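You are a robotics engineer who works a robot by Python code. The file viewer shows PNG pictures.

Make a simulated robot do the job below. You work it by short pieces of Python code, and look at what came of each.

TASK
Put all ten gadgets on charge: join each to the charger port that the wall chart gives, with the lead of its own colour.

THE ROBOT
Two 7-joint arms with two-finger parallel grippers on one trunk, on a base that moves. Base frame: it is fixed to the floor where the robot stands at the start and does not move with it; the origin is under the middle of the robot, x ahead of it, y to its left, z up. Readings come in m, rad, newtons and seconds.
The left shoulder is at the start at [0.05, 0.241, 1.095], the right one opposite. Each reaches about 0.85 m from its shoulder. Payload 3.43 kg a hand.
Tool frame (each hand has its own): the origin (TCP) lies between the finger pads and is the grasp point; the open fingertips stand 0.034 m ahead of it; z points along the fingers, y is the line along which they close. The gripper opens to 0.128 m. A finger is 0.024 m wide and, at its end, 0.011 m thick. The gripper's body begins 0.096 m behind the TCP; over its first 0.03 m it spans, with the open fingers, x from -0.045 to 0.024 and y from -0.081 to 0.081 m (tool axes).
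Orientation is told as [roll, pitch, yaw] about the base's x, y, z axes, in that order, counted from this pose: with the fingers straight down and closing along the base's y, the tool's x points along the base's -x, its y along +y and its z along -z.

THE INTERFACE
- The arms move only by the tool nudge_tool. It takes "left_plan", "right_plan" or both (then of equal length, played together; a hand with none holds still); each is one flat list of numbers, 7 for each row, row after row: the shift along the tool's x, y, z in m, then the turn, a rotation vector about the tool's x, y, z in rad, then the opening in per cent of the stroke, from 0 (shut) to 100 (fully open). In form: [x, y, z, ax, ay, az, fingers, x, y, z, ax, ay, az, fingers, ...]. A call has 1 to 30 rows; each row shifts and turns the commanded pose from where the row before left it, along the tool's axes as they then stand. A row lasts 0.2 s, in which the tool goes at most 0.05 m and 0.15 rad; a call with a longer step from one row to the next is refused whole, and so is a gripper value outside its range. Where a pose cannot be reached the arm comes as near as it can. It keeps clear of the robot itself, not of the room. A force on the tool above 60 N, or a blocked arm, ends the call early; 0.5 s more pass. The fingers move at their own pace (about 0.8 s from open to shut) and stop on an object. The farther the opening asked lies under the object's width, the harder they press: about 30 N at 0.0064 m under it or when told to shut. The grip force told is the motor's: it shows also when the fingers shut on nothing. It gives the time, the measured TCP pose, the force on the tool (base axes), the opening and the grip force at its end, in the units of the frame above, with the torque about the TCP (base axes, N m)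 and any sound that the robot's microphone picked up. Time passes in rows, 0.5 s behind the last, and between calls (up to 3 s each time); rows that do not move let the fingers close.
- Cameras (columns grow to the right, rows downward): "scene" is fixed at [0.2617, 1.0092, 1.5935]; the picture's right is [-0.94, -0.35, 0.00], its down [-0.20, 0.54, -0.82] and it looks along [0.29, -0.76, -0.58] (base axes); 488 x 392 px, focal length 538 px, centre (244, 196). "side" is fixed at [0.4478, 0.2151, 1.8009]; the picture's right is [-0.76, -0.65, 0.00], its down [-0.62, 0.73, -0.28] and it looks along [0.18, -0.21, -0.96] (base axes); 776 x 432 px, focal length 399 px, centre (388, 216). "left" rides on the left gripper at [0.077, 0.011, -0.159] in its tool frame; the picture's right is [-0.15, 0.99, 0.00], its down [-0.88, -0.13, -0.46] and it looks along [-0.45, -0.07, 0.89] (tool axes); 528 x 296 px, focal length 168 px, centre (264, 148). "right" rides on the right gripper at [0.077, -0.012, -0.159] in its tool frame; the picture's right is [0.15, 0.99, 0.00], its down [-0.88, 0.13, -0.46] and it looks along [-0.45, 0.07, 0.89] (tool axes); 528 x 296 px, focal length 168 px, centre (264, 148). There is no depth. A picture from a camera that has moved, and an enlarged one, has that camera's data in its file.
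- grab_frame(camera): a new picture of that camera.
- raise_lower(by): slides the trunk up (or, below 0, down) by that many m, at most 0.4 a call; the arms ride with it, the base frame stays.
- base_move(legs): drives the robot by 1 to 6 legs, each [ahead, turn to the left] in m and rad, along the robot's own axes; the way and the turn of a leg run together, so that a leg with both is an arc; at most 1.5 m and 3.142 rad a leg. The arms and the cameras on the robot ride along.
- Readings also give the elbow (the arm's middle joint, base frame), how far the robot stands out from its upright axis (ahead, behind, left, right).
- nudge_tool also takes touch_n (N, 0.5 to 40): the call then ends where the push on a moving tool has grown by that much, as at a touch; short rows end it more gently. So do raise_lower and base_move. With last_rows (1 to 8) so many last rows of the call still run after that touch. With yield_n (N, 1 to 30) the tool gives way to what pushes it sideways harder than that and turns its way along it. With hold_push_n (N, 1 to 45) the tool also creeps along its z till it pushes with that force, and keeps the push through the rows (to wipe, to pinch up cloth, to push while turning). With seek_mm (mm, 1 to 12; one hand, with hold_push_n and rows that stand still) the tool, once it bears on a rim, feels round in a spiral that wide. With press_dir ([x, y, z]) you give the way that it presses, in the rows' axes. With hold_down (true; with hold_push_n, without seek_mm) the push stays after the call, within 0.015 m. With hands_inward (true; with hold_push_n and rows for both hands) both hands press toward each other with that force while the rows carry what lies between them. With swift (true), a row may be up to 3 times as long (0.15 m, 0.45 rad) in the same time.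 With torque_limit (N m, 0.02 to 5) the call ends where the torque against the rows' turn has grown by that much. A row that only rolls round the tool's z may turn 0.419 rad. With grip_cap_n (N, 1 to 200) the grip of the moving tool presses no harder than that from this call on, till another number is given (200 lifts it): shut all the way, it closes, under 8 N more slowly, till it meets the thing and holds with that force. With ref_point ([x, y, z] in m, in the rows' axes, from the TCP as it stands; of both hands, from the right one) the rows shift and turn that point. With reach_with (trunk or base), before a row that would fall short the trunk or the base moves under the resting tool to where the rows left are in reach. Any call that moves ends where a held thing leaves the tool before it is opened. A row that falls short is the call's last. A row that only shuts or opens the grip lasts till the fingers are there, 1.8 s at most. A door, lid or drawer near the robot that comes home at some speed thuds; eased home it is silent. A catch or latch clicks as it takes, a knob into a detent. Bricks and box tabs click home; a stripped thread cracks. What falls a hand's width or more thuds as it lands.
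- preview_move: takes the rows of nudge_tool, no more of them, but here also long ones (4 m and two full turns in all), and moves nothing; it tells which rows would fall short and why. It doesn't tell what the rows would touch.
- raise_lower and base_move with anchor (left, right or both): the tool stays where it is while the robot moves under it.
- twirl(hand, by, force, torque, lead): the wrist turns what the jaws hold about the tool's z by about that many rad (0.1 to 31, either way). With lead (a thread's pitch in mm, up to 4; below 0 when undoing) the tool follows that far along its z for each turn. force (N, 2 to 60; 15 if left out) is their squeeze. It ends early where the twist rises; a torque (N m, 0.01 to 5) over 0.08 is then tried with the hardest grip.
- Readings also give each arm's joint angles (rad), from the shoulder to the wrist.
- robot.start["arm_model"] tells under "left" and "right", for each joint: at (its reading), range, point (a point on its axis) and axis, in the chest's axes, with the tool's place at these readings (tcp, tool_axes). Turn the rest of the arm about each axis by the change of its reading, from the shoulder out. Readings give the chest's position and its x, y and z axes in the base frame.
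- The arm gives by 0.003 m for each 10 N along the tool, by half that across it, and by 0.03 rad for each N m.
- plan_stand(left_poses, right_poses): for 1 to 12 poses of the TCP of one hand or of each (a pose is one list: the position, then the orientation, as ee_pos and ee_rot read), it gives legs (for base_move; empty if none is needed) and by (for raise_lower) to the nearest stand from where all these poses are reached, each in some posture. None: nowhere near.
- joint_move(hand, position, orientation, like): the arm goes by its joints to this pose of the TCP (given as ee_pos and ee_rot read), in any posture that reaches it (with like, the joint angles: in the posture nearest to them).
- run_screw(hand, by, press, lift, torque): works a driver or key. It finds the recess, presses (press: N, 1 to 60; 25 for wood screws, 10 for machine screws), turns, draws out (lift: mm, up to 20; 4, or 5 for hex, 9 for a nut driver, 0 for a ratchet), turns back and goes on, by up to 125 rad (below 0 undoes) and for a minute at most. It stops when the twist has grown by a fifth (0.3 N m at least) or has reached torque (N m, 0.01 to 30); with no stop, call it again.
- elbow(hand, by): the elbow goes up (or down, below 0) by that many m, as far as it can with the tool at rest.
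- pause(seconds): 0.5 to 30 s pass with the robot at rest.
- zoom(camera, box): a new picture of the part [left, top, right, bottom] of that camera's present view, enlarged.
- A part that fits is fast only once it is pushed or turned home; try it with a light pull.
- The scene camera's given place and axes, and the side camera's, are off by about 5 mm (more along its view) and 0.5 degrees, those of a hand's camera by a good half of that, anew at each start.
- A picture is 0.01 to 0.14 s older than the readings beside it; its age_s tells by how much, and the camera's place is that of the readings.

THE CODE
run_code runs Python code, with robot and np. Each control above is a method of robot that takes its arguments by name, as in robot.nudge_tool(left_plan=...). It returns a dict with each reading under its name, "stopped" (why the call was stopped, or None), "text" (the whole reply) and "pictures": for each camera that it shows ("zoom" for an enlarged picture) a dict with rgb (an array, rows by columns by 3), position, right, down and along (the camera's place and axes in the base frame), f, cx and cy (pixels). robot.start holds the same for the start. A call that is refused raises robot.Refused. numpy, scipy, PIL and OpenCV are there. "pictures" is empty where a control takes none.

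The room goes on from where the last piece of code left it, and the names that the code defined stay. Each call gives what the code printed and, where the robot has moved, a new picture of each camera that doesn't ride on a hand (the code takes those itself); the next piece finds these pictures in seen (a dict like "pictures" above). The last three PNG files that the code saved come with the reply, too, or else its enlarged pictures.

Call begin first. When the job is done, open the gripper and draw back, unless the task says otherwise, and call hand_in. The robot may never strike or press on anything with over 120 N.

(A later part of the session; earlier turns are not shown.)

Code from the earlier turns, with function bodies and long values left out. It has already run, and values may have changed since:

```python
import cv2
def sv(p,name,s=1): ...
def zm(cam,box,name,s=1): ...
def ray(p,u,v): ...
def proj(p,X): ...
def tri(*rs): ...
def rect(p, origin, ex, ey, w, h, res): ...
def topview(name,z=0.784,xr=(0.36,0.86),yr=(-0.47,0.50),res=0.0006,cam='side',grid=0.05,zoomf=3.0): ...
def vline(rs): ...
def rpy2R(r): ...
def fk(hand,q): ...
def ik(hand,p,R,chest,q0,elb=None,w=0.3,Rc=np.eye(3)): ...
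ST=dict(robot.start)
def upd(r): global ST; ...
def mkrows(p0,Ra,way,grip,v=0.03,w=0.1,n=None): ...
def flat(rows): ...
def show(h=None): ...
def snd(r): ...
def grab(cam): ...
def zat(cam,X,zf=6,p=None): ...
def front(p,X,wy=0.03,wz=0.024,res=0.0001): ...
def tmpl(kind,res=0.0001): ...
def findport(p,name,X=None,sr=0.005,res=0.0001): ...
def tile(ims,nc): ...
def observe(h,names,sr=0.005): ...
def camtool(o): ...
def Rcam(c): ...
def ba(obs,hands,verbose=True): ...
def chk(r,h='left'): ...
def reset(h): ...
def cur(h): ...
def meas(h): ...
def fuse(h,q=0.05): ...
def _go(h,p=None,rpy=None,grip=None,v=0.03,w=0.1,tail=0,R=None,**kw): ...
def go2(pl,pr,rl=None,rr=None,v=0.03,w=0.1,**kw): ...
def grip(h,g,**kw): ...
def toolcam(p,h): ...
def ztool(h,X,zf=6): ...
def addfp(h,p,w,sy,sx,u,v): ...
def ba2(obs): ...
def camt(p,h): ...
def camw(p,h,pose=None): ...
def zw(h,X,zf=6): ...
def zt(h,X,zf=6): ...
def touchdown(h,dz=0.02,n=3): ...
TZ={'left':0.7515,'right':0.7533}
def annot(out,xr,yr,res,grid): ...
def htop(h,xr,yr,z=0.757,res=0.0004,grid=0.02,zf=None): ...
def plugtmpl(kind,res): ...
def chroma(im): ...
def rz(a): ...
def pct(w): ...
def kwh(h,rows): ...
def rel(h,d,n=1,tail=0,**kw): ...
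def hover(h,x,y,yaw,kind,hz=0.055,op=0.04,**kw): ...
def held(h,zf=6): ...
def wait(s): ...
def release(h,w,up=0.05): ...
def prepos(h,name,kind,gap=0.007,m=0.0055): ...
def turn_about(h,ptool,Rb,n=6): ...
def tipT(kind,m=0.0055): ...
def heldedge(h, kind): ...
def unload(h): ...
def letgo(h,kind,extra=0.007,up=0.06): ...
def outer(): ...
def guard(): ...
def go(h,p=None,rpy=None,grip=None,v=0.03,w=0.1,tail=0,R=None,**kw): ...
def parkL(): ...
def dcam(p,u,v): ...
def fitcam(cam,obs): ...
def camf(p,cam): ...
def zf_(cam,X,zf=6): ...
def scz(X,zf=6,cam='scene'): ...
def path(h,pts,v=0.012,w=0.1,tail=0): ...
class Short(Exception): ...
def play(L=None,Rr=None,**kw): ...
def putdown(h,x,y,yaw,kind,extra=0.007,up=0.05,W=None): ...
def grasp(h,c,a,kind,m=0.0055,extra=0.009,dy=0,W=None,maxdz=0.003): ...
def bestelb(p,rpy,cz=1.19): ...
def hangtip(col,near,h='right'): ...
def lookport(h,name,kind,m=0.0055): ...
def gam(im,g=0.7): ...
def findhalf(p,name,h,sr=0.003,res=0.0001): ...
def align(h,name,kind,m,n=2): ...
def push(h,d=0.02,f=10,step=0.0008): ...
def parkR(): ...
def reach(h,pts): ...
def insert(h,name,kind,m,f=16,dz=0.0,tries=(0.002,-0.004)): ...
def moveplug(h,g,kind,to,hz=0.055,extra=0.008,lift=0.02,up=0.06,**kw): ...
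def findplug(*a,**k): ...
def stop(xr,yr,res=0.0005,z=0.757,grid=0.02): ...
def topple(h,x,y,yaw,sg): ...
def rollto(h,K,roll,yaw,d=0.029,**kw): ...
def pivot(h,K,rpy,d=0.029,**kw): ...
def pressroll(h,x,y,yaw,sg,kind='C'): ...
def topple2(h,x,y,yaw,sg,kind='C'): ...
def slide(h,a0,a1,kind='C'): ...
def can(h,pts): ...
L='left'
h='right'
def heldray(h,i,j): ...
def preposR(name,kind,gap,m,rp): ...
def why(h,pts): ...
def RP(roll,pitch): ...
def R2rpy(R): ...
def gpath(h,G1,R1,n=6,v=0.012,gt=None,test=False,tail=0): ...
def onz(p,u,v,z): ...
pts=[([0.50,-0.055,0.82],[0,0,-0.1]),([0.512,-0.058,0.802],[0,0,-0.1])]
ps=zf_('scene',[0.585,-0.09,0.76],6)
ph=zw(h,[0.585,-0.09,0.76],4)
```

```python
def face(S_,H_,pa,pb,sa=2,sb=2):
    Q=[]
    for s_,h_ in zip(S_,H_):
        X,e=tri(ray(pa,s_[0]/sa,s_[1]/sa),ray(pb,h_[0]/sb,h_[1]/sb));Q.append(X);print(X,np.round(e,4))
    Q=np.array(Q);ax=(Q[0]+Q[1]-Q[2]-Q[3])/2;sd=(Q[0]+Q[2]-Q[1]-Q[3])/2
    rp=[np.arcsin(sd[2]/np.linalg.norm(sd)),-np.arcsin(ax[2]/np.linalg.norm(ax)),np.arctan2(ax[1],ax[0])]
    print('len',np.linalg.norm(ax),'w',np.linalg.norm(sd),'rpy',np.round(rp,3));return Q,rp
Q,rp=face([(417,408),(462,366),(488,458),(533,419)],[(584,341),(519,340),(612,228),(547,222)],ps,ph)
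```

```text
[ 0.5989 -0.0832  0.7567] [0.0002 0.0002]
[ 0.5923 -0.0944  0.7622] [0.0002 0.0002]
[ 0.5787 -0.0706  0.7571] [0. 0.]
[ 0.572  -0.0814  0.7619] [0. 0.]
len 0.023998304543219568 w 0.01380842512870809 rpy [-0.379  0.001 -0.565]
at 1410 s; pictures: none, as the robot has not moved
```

```python
rp=[-0.3,0,-0.565];R=rpy2R(rp)
top=(Q[0]+Q[1])/2;cen=top+rpy2R([-0.38,0,-0.565])@[0,0,0.004]
P=cen-R@np.array([-0.018,0,0.0313]);print(P,cen)
assert reach(h,[(P-R@[0,0,0.03],rp),(P,rp)])
go(h,P-R@[0,0,0.03],rp,grip=pct(0.0235),v=0.012,tail=2)
r=go(h,P+R@[0,0,0.001],rp,v=0.002,touch_n=2.5);print(r['stopped'],np.array(ST['right_ee_pos'])-P)
im0=gam(held(h))
if r['stopped']: rel(h,[0,0,0.0005])
grip(h,0);print(ST['right_gripper_width'])
rel(h,[0,0,0.03],4)
go(h,[0.555,-0.09,0.865],[0,0,-0.1],v=0.01,tail=2)
XS=heldedge(h,'A');print('m',-XS-0.012)
ps=zf_('scene',cur(h)[0]+[0.01,0,-0.03],6)
sv(np.hstack([im0,gam(held(h))]),'v.png');sv(scz([0.53,-0.09,0.79],4.5),'s.png',1.5);sv(ps,'s2.png',2);show(h)
```

```text
[ 0.5846 -0.0726  0.7856] [ 0.5948 -0.0901  0.7557]
every row is in reach
STOPPED stopped in row 15 (right hand): the force on the tool changed by as much as was asked; the commanded pose now lies on the row's line, as far along as the tool got
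stopped in row 15 (right hand): the force on the tool changed by as much as was asked; the commanded pose now lies on the row's line, as far along as the tool got [0.0004 0.002  0.0034]
0.0149
m 0.0033999999999999985
right p [ 0.5547 -0.0896  0.8659] r [ 0.     0.003 -0.098] F [-1.0, -0.3, -0.9] T [0.04, 0.01, -0.01] w 0.0149 gf 30.3 elb [ 0.3563 -0.3108  1.0456] q [ 1.02  0.46 -1.04  1.55  1.07 -1.8   1.  ]
at 1421 s; pictures: scene, side, v.png, s.png, s2.png
```

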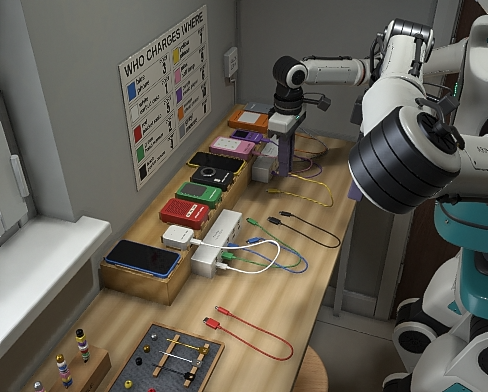

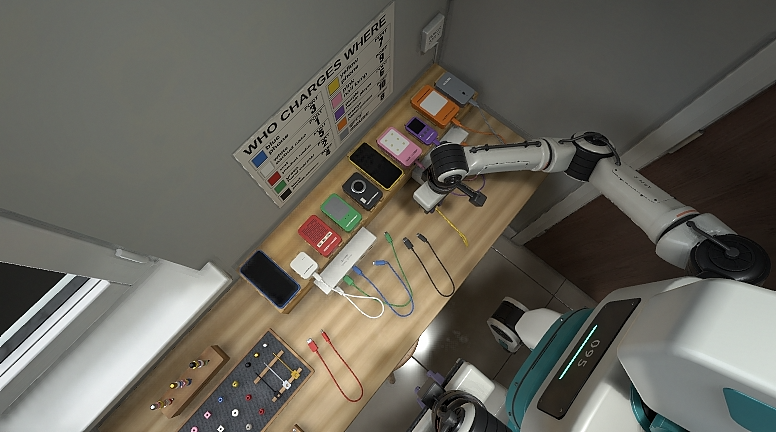

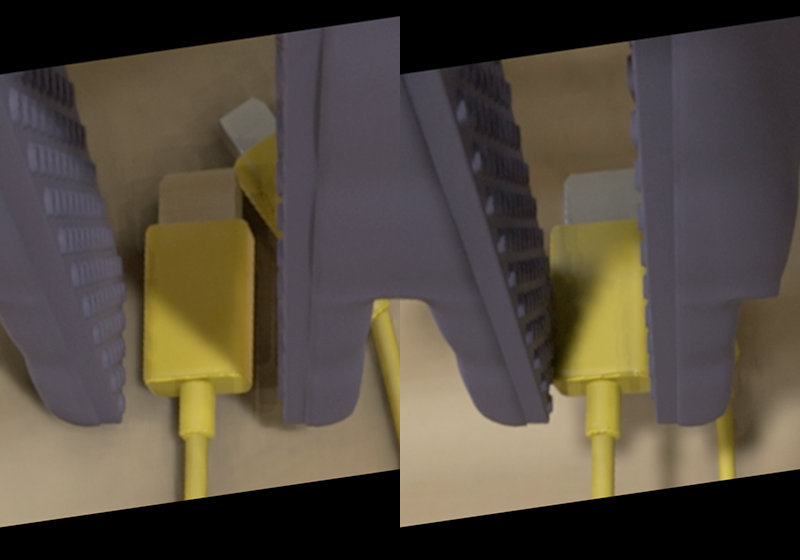

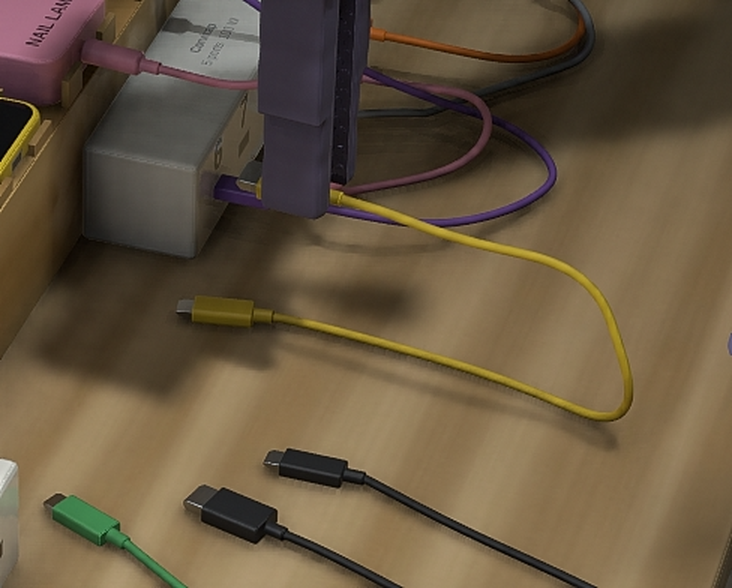

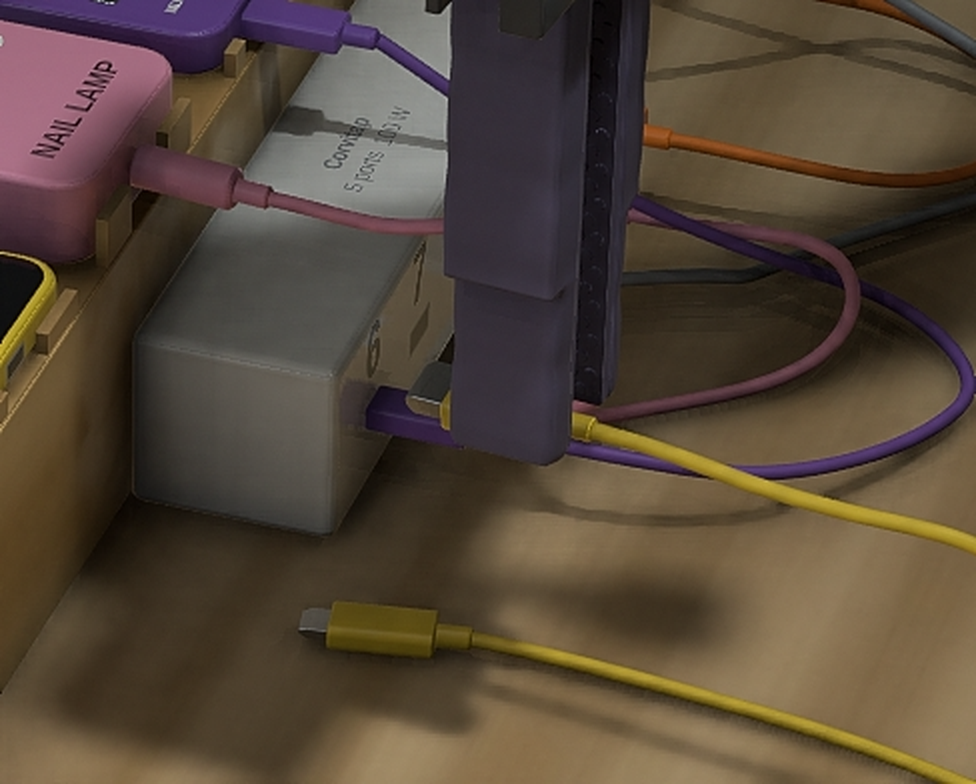

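```python
P,R=cur(h)
for nm,s_,h_ in[('metal top FL',(407,396),(165,175)),('metal top FR',(428,362),(243,168)),('collar end',(593,431),(203,431))]:
    X,e=tri(ray(ps,s_[0]/2,s_[1]/2),heldray(h,*h_));print(nm,R.T@(X-P),np.round(e,4))
for X in([-0.0245,0.006,0.028],[-0.0245,-0.006,0.028]): print(proj(ps,P+R@np.array(X))*2)
```

```text
metal top FL [-0.0263  0.0057  0.0329] [0.0002 0.0002]
metal top FR [-0.0267 -0.0063  0.0315] [0.0002 0.0002]
collar end [ 0.0133 -0.0002  0.0336] [0.0004 0.0004]
[415.6326 379.9571]
[438.0086 352.0103]
at 1421 s; pictures: none, as the robot has not moved
```

```python
zt_=TZ[h]+0.034
go(h,[0.525,-0.128,0.84],[0,0,0],v=0.01,tail=1)
t0=gam(htop(h,[0.42,0.64],[-0.22,-0.02],res=0.0004))
r=go(h,[0.525,-0.128,zt_+0.012],[0,0,0],v=0.005,touch_n=2.5);assert not r['stopped']
r=rel(h,[0,0,-0.012],12,touch_n=2.5);print('touch',ST['right_ee_pos'][2]-zt_,bool(r['stopped']))
assert r['stopped']
grip(h,0,grip_cap_n=4);wait(1);print(ST['right_gripper_width'],ST['right_grip_force'])
r=rel(h,[0,0,-0.009],14,touch_n=12);print('pressed',ST['right_ee_pos'][2]-zt_,ST['right_force'],bool(r['stopped']))
sv(t0,'top.png');sv(gam(held(h)),'v.png');sv(scz(cur(h)[0]+[0.01,0,-0.03],6),'s2.png',2);show(h)
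```

```text
touch 0.0045999999999999375 True
0.0157 5.0
pressed 0.0029000000000000137 [0.2, -0.5, 3.4] True
right p [ 0.5251 -0.128   0.7881] r [ 0.    -0.005  0.004] F [0.2, -0.5, 3.4] T [0.05, 0.03, 0.01] w 0.0156 gf 5.1 elb [ 0.2974 -0.3187  0.9692] q [ 0.68  0.48 -0.8   1.62  0.8  -1.78  0.74]
at 1434 s; pictures: scene, side, top.png, v.png, s2.png
```

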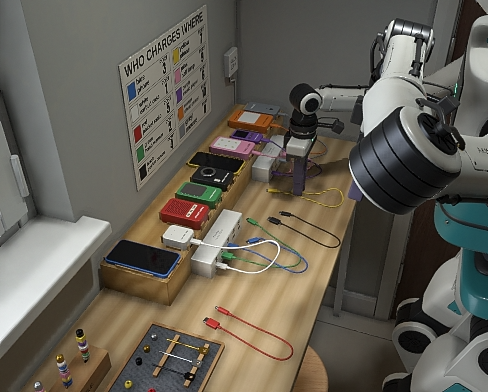

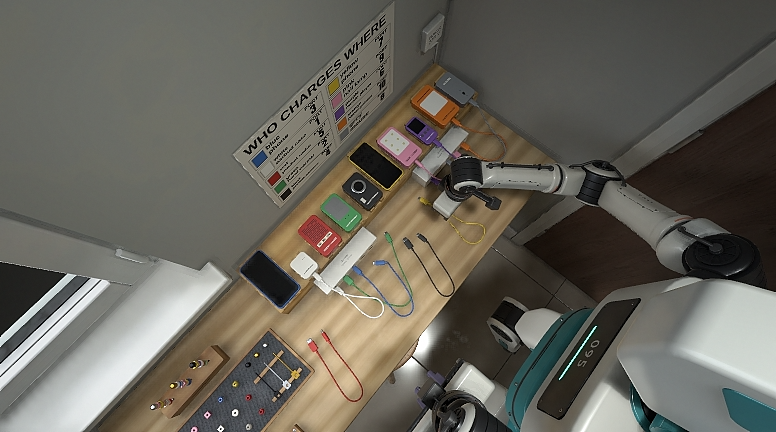

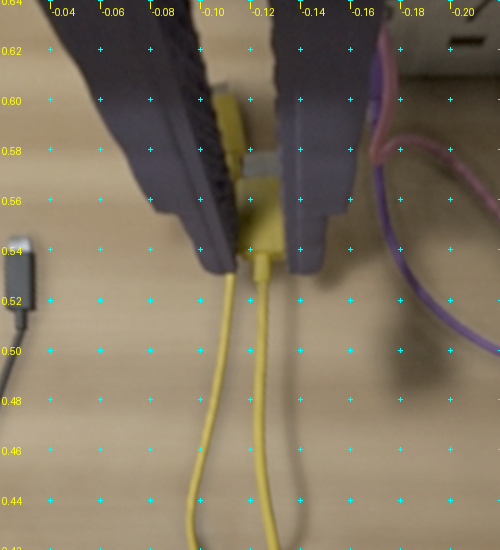

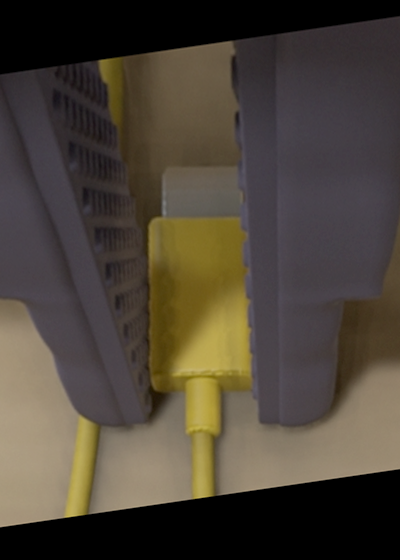

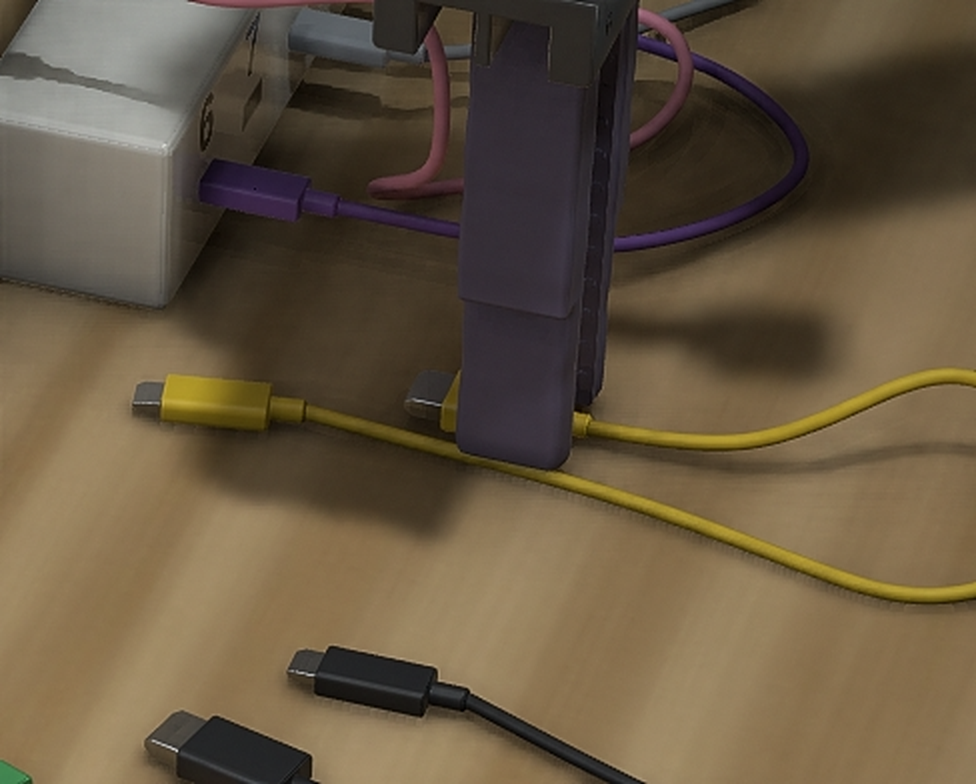

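```python
rel(h,[0,0,0.004],2);rel(h,[0,-0.009,0],3,tail=1)
r=rel(h,[0,0,-0.014],20,touch_n=14);print('pressed',ST['right_ee_pos'][2]-zt_,ST['right_force'],bool(r['stopped']))
im0=gam(held(h))
grip(h,0,grip_cap_n=200);wait(0.5);print(ST['right_gripper_width'],ST['right_grip_force'],ST['right_ee_pos'][2]-zt_)
rel(h,[0,0,0.03],5);reset(h)
go(h,[0.535,-0.135,0.865],[0,0,0],v=0.01,tail=2)
XS=heldedge(h,'A');print('m',-XS-0.012)
ps=zf_('scene',cur(h)[0]+[0.01,0,-0.03],6)
sv(np.hstack([im0,gam(held(h))]),'v.png');sv(scz([0.53,-0.12,0.79],4.5),'s.png',1.5);sv(ps,'s2.png',2);show(h)
```

```text
pressed -0.0011999999999999789 [-0.3, -0.3, 3.0] True
0.015 29.9 -0.0011999999999999789
m 0.005299999999999996
right p [ 0.5375 -0.1344  0.8638] r [-0.002  0.004 -0.004] F [0.6, 0.3, 0.8] T [-0.01, -0.01, 0.02] w 0.015 gf 30.1 elb [ 0.3332 -0.3411  1.0285] q [ 0.93  0.57 -0.93  1.67  1.05 -1.85  0.85]
at 1444 s; pictures: scene, side, v.png, s.png, s2.png
```

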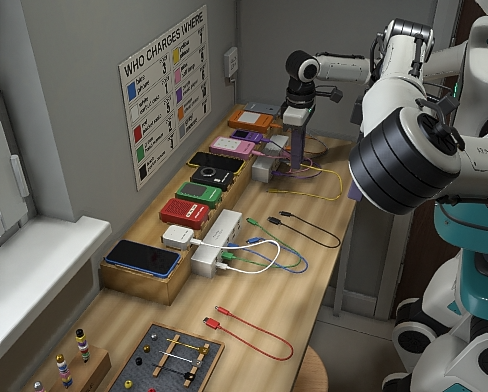

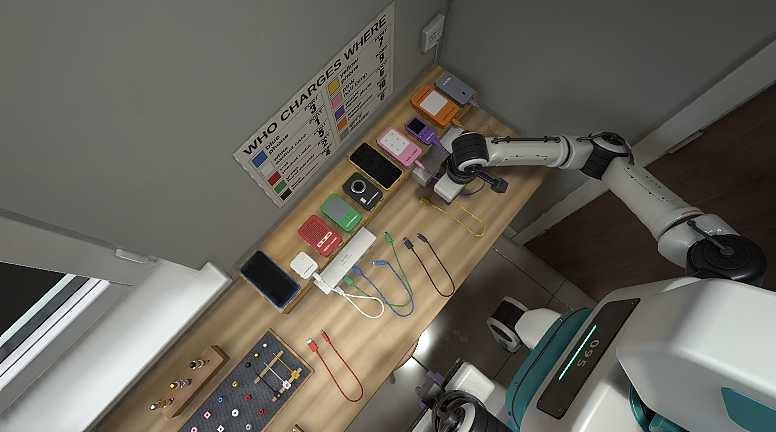

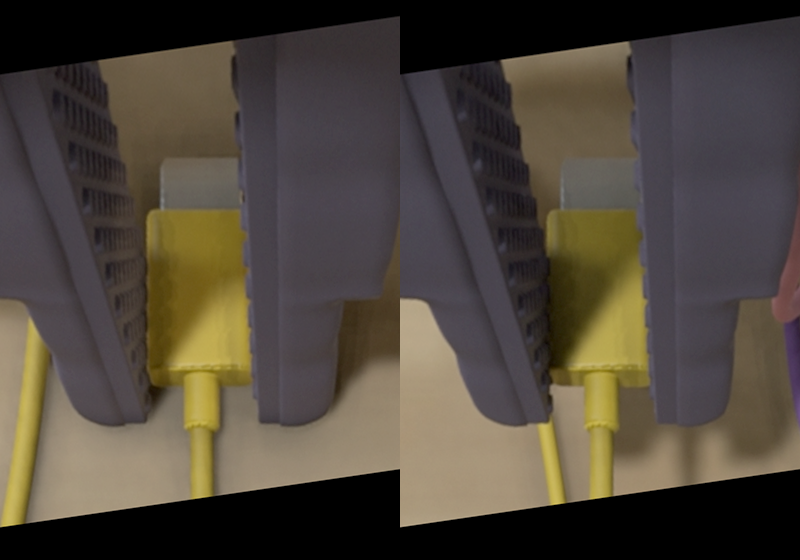

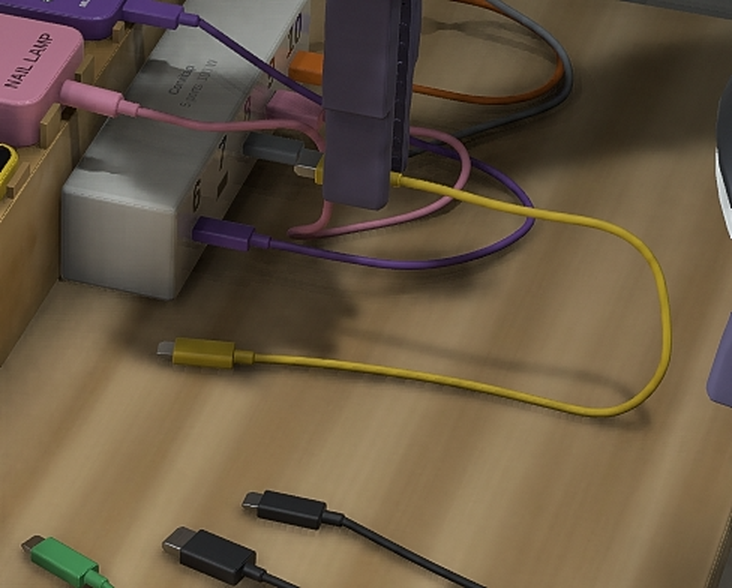

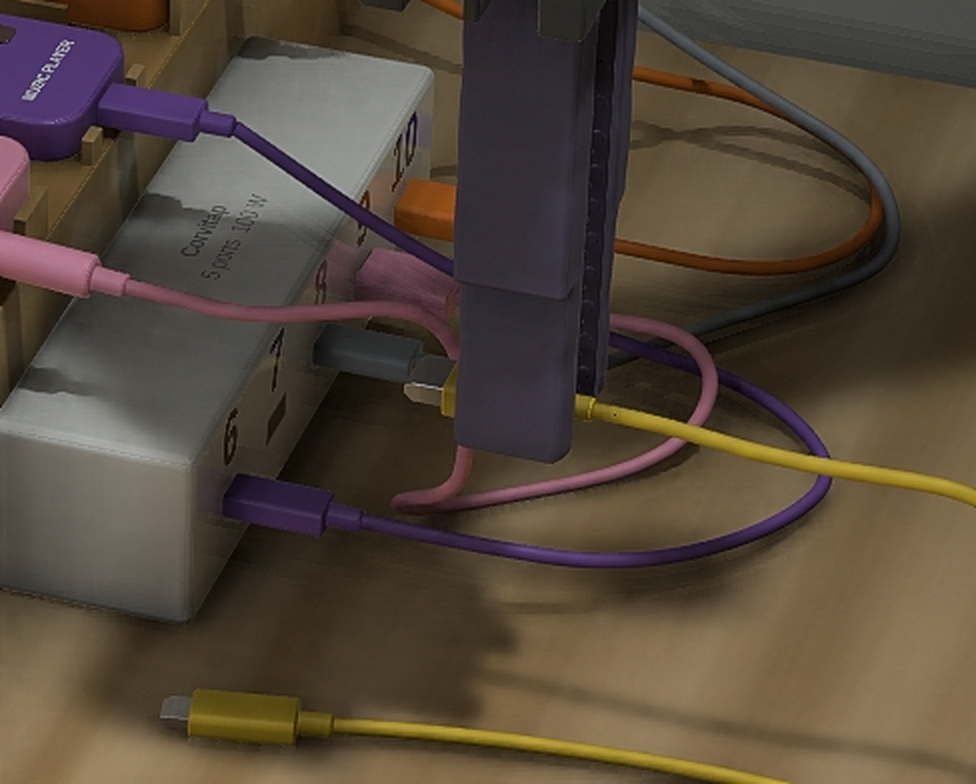

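```python
mm=0.0053
T7=prepos(h,'P7','A',0.004,mm);print(T7)
go(h,[0.545,-0.15,0.875],[0,0,0],v=0.012)
go(h,[0.58,-0.205,0.875],[0,0,0],v=0.012)
go(h,[T7[0],-0.206,0.85],[0,0,0],v=0.008,tail=2)
sv(gam(htop(h,[0.48,0.66],[-0.30,-0.06],res=0.0003,z=0.772)),'top.png');sv(scz([0.57,-0.18,0.79],6),'s2.png',2);show(h)
```

```text
[ 0.5851 -0.2029  0.8006]
right p [ 0.5849 -0.205   0.8494] r [-0.001  0.     0.003] F [0.1, 0.4, 0.3] T [0.0, -0.01, -0.03] w 0.015 gf 29.7 elb [ 0.3239 -0.3285  1.0094] q [ 0.83  0.52 -0.65  1.43  0.84 -1.87  0.49]
at 1450 s; pictures: scene, side, top.png, s2.png
```

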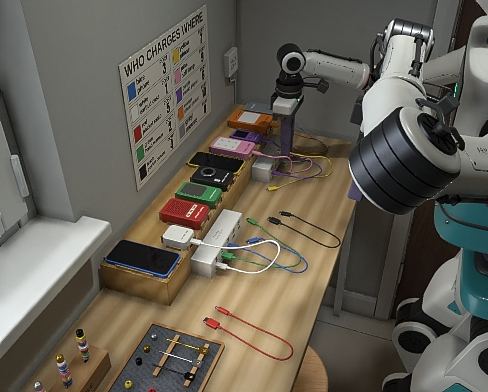

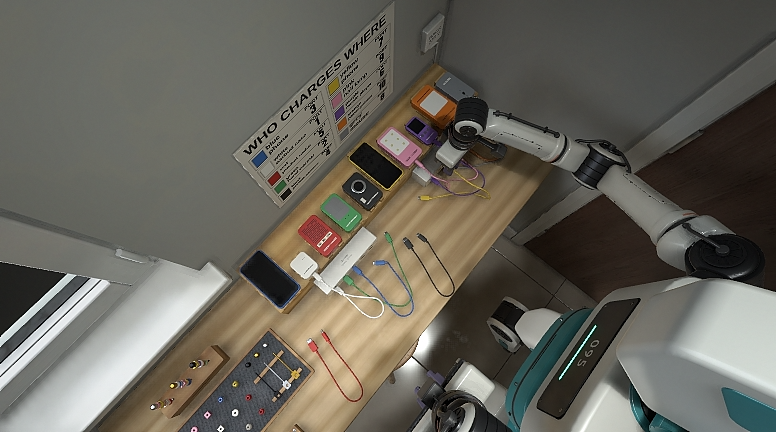

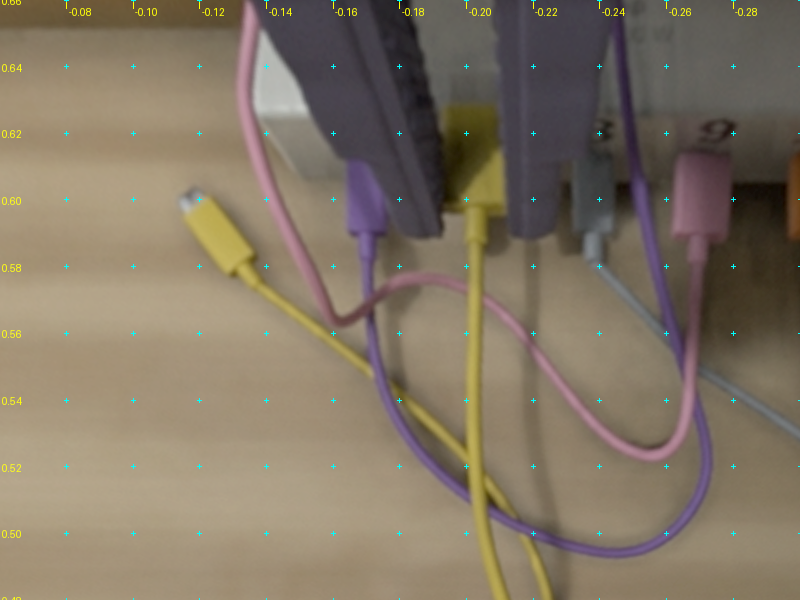

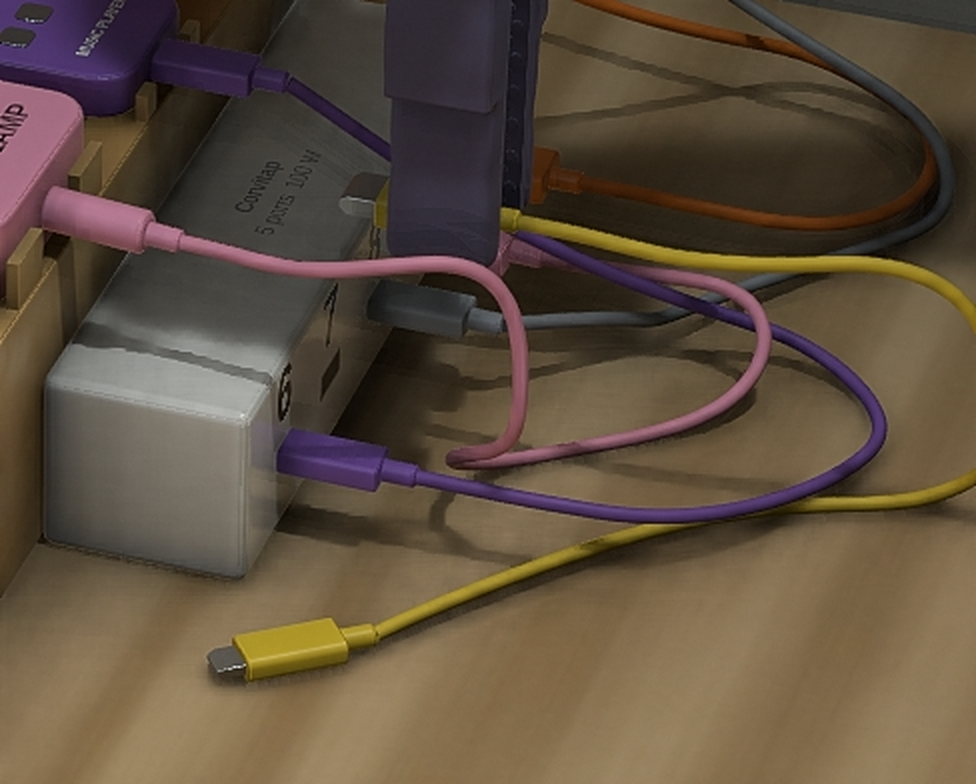

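```python
r=go(h,[T7[0],-0.205,0.815],[0,0,0],v=0.004,touch_n=3);assert not r['stopped']
r=go(h,T7,[0,0,0],v=0.003,touch_n=3,tail=1);print(r['stopped'])
A=align(h,'P7','A',mm,3)
im0=gam(held(h))
ok=push(h,0.0205,19)
sv(gam(A),'a.png');sv(np.hstack([im0,gam(held(h))]),'v.png');sv(scz([0.57,-0.18,0.79],6),'s2.png',2);show(h)
```

```text
None
align dy -0.0013 dz 0.0009 s 0.37
align dy 0.0001 dz -0.0010 s 0.37
   heard: snap
push: went [0.0137 0.0007 0.0019] F [-5.7, 0.1, 1.7] ['heard: snap'] stopped in row 26 (rig
right p [ 0.5985 -0.2031  0.8022] r [-0.002  0.018 -0.001] F [-5.7, 0.1, 1.7] T [0.01, 0.12, -0.05] w 0.015 gf 30.1 elb [ 0.3253 -0.3138  1.0011] q [ 0.81  0.46 -0.69  1.27  0.79 -1.76  0.43]
at 1460 s; pictures: scene, side, a.png, v.png, s2.png
```

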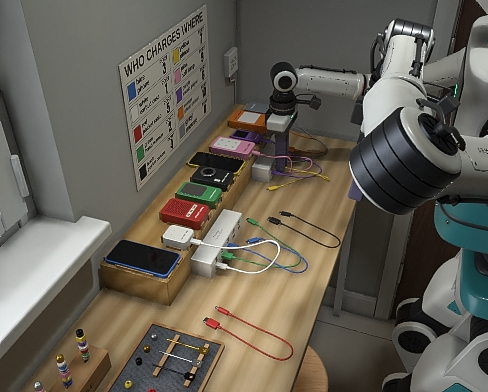

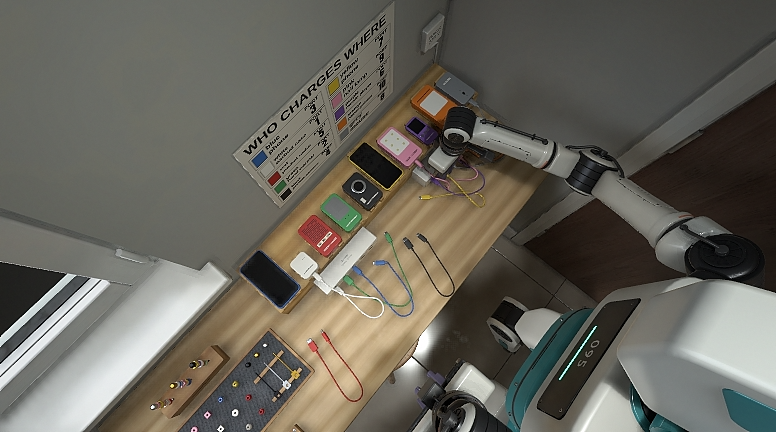

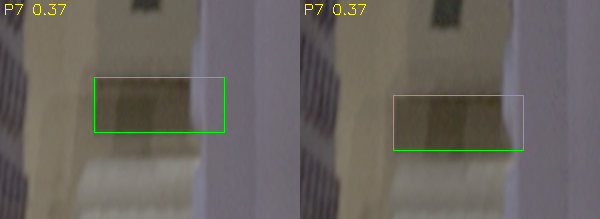

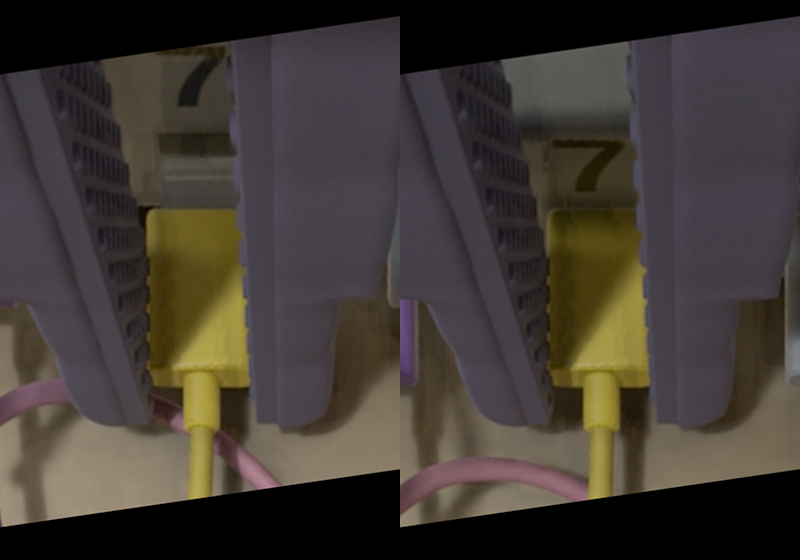

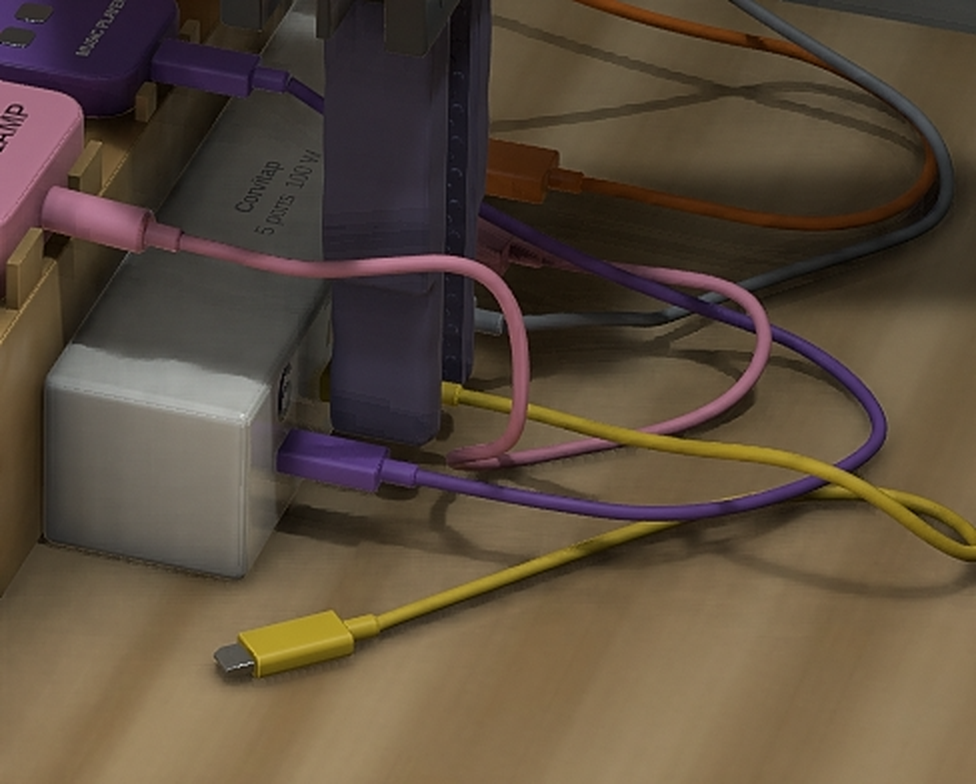

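```python
im=letgo(h,'A',extra=0.005,up=0.06);rel(h,[0,0,0.035],2)
go(h,[0.585,-0.12,0.895],[0,0,0.6],grip=pct(0.03))
c,a,v=hover(h,0.587,-0.127,0.65,'C',op=0.028,hz=0.085)
sv(np.hstack([gam(im),cv2.resize(v,(416,560))]),'v.png');sv(gam(htop(h,[0.52,0.66],[-0.20,-0.06],res=0.0002,z=0.757)),'top.png');sv(scz([0.57,-0.15,0.79],6),'s2.png',2);show(h)
```

```text
unloaded [-0.7, -0.7, 1.1] [0.5972, -0.2045, 0.801]
plug [ 0.6024 -0.1146] 0.79 0.93
right p [ 0.5868 -0.1264  0.8705] r [ 0.    -0.002  0.651] F [0.0, -0.3, 0.2] T [-0.01, -0.04, 0.0] w 0.028 gf 0.0 elb [ 0.3602 -0.3188  1.0568] q [ 1.06  0.49 -1.02  1.43  1.08 -1.77  0.11]
at 1471 s; pictures: scene, side, v.png, top.png, s2.png
```

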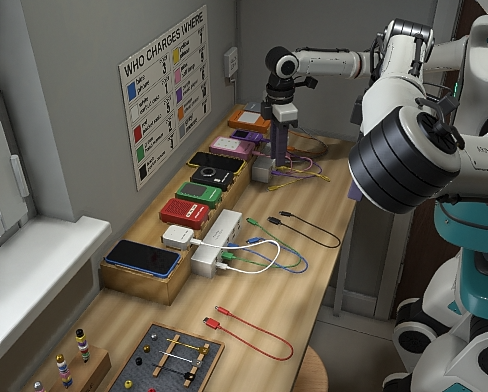

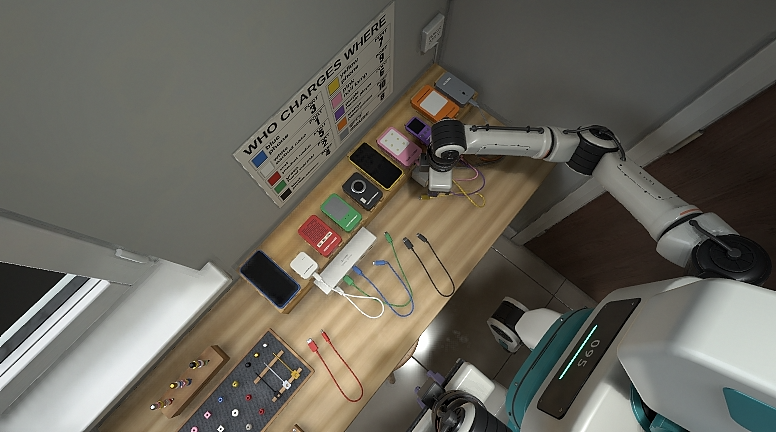

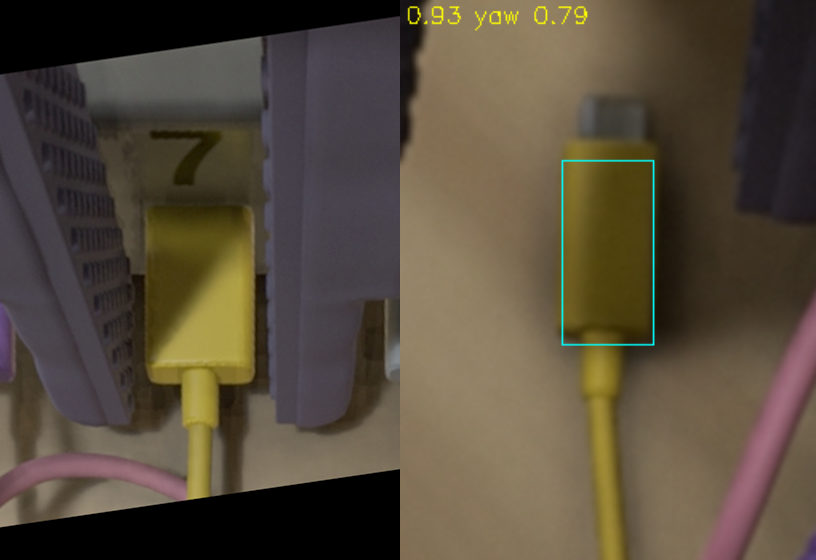

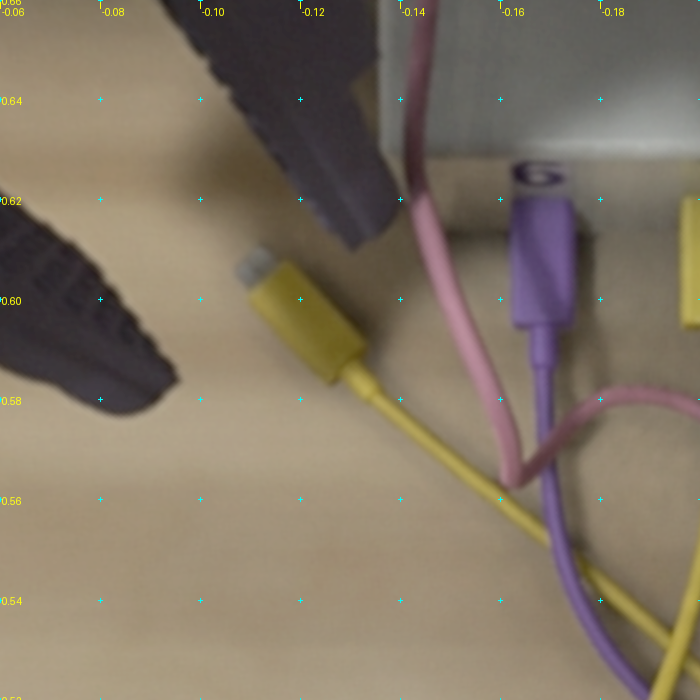

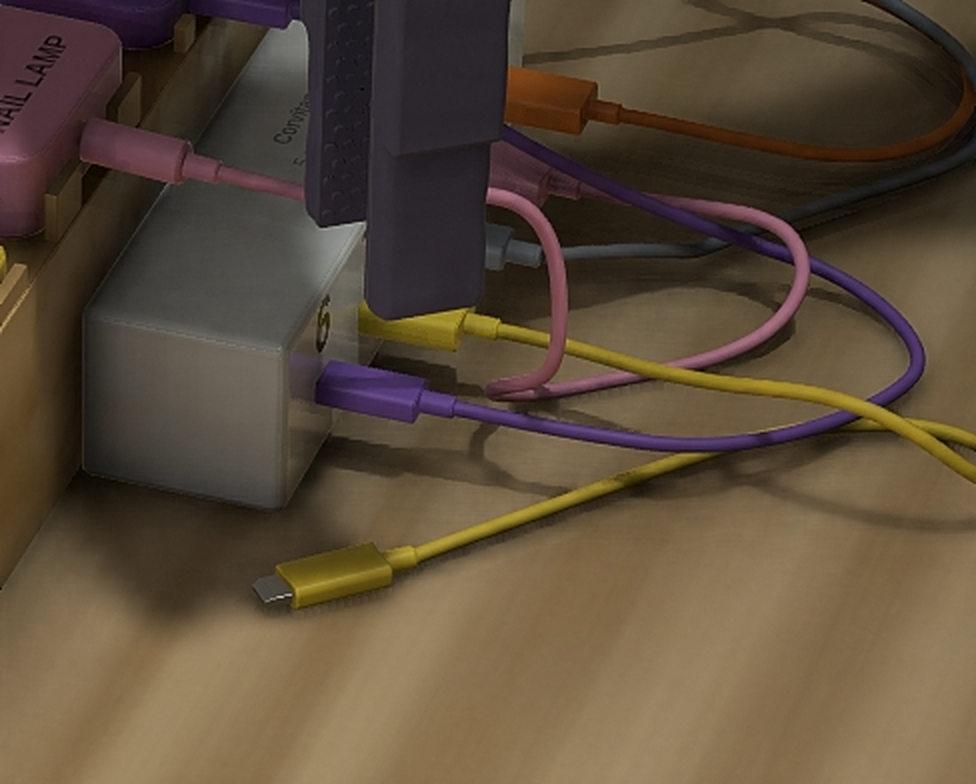

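```python
go(h,[0.588,-0.112,0.865],[0,0,0.76],grip=pct(0.028))
go(h,[0.588,-0.115,0.828],[0,0,0.76],v=0.008,tail=2)
c,a,s_,v=findplug(h,0.596,-0.121,0.76,'C');print(c,a,s_)
assert s_>0.7
assert grasp(h,c,a,'C',m=0.006,extra=0.008)
rel(h,[0,0,0.008],2)
go(h,[0.575,-0.085,0.80],[0,0,0.5],v=0.008)
go(h,[0.585,-0.07,0.85],[0,0,0.15],v=0.01,tail=1)
XS=heldedge(h,'C');m=-XS-0.012;print('m',m)
mm=m if 0.0045<m<0.0075 else 0.006
im0=gam(held(h))
go(h,prepos(h,'yellow','C',0.03,mm)+[0,0,0.006],[0,0,0],v=0.01,tail=1)
sv(np.hstack([cv2.resize(v,(416,560)),im0]),'v.png');sv(scz([0.56,-0.14,0.80],4.5),'s.png',1.7);show(h)
```

```text
[ 0.6027 -0.113 ] 0.76 1.1853157
grasp: touch dz -0.0011 width 0.0109 force 30.7 [-0.1, -0.1, -0.2]
m 0.007099999999999999
right p [ 0.6143 -0.0815  0.8609] r [ 0.004  0.    -0.003] F [-0.3, 0.1, -0.1] T [0.03, 0.01, 0.01] w 0.0109 gf 30.2 elb [ 0.376  -0.2596  1.0441] q [ 1.05  0.29 -0.93  1.23  0.93 -1.79  0.7 ]
at 1485 s; pictures: scene, side, v.png, s.png
```

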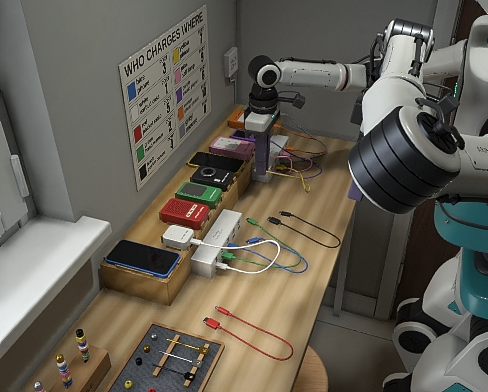

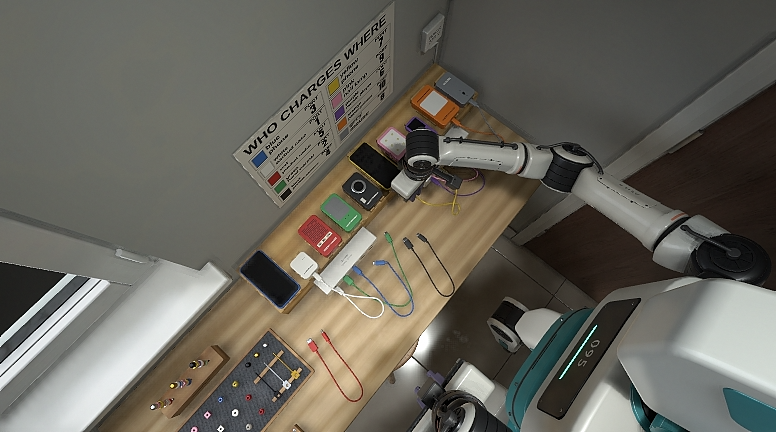

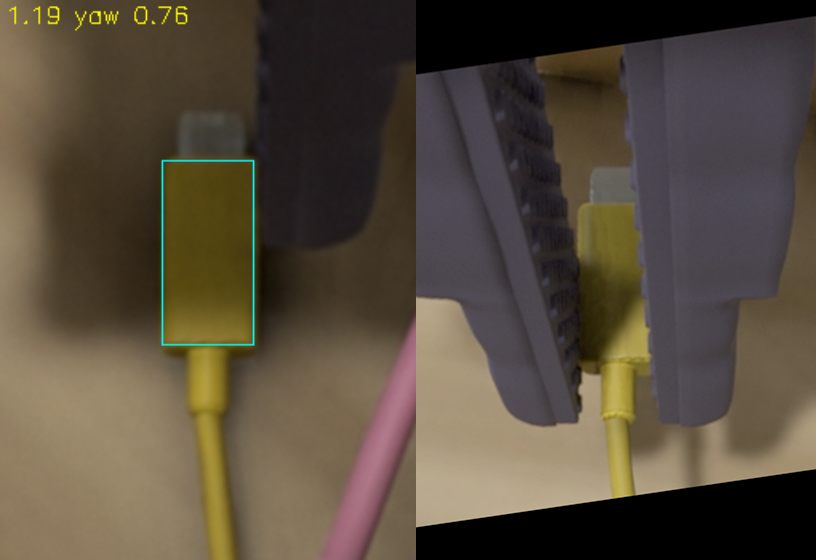

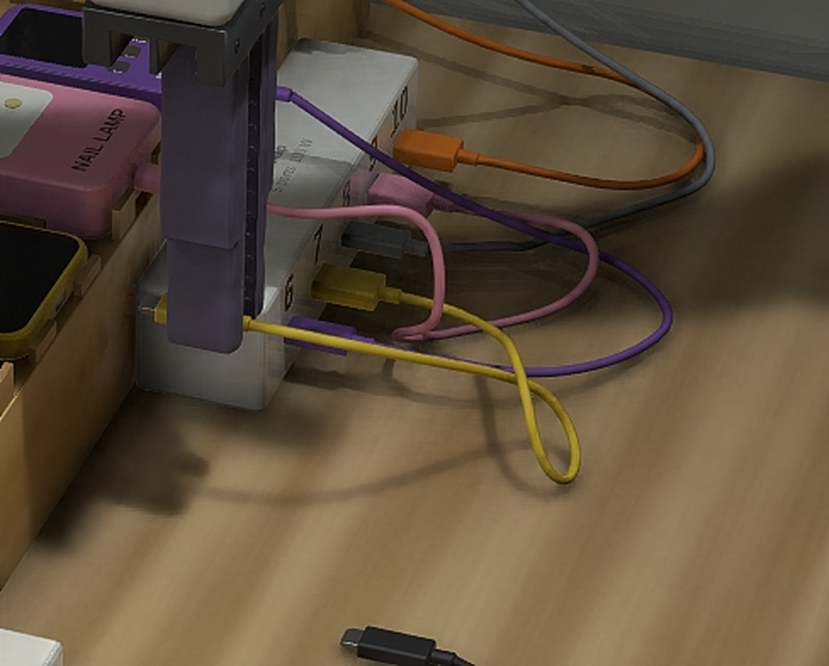

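```python
ok,A=insert(h,'yellow','C',mm)
im0=gam(held(h));sv(gam(A),'a.png')
if ok:
    im=letgo(h,'C',up=0.06);sv(np.hstack([im0,gam(im)]),'v.png')
else: sv(im0,'v.png')
sv(scz([0.56,-0.14,0.80],4.5),'s.png',1.7);show(h)
```

```text
align dy -0.0000 dz -0.0008 s 0.42
   heard: snap
push: went [0.0147 0.0004 0.0003] F [-12.5, -0.2, 0.3] ['heard: snap'] no stop
unloaded [0.2, 0.1, 0.3] [0.6497, -0.0808, 0.8559]
right p [ 0.646  -0.0805  0.9173] r [-0.002 -0.002  0.001] F [-0.6, -0.4, 0.6] T [-0.03, 0.0, -0.02] w 0.019 gf 0.1 elb [ 0.3988 -0.2393  1.0852] q [ 1.21  0.22 -0.93  1.05  0.96 -1.83  0.63]
at 1497 s; pictures: scene, side, a.png, v.png, s.png
```

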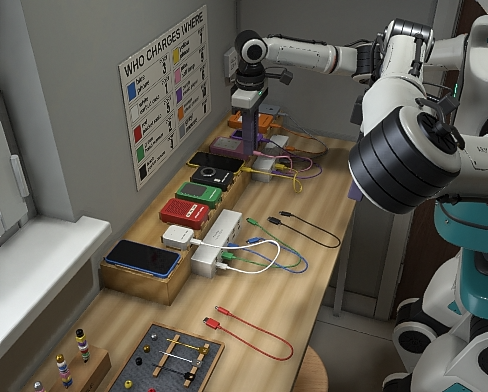

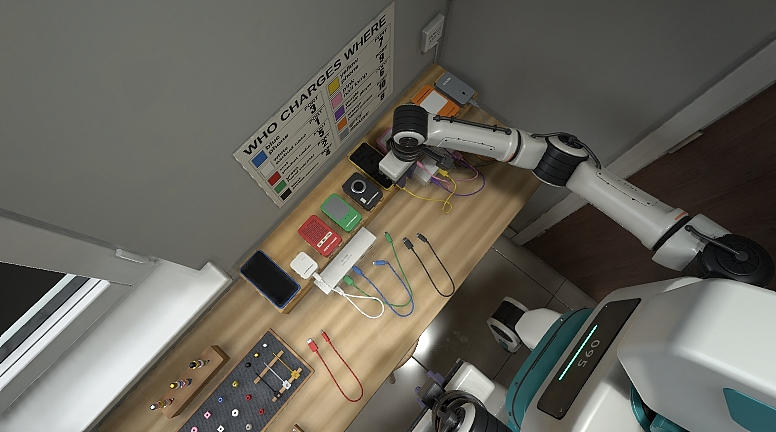

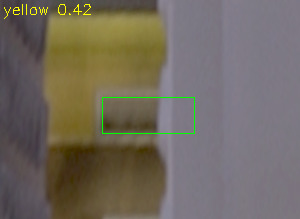

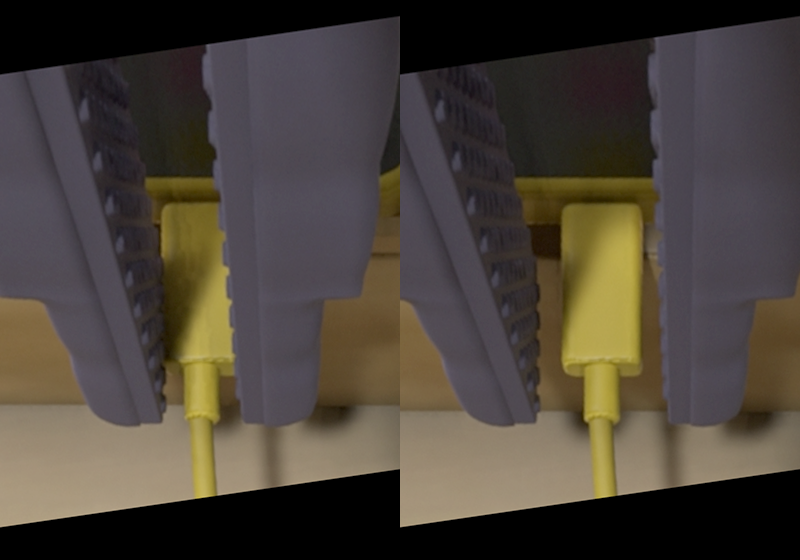

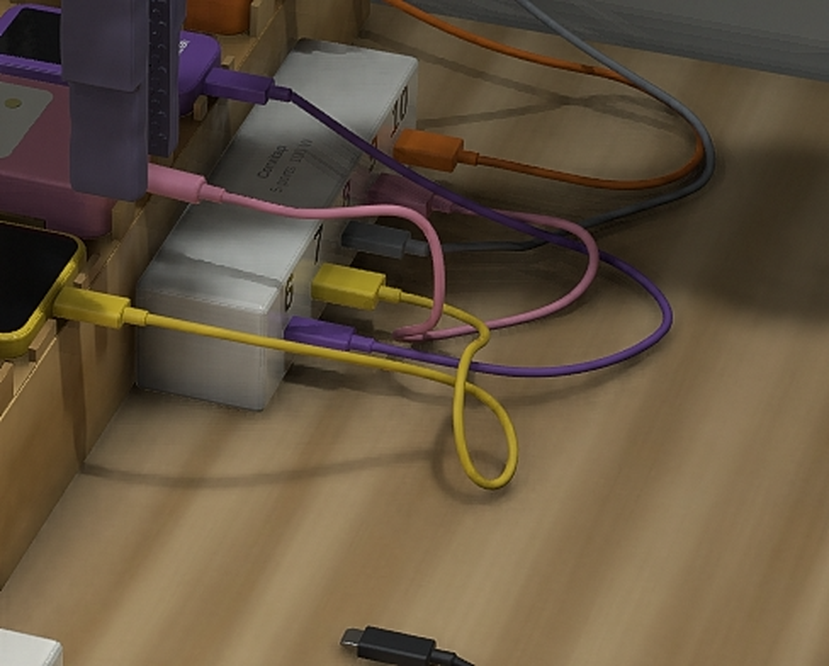

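```python
go(h,[0.63,-0.16,0.93],[0,0,0]);parkR()
sv(stop([0.37,0.70],[-0.12,0.42],0.0005),'top.png')
go(L,[0.48,0.14,0.95],[0,0,0.3],grip=pct(0.035))
go(L,[0.565,0.11,0.88],[0,0,0.7])
c,a,v=hover(L,0.572,0.108,0.7,'C',op=0.035)
sv(v,'v.png',1.5);show(L)
```

```text
plug [0.5711 0.1139] 0.85 0.35
left p [0.5706 0.1076 0.8397] r [0.001 0.004 0.698] F [0.1, 0.4, -0.5] T [0.01, -0.01, -0.02] w 0.0348 gf 0.1 elb [0.4174 0.3426 1.1804] q [ 1.61  0.21 -1.98  1.3   1.73 -1.19  1.75]
at 1505 s; pictures: scene, side, top.png, v.png
```

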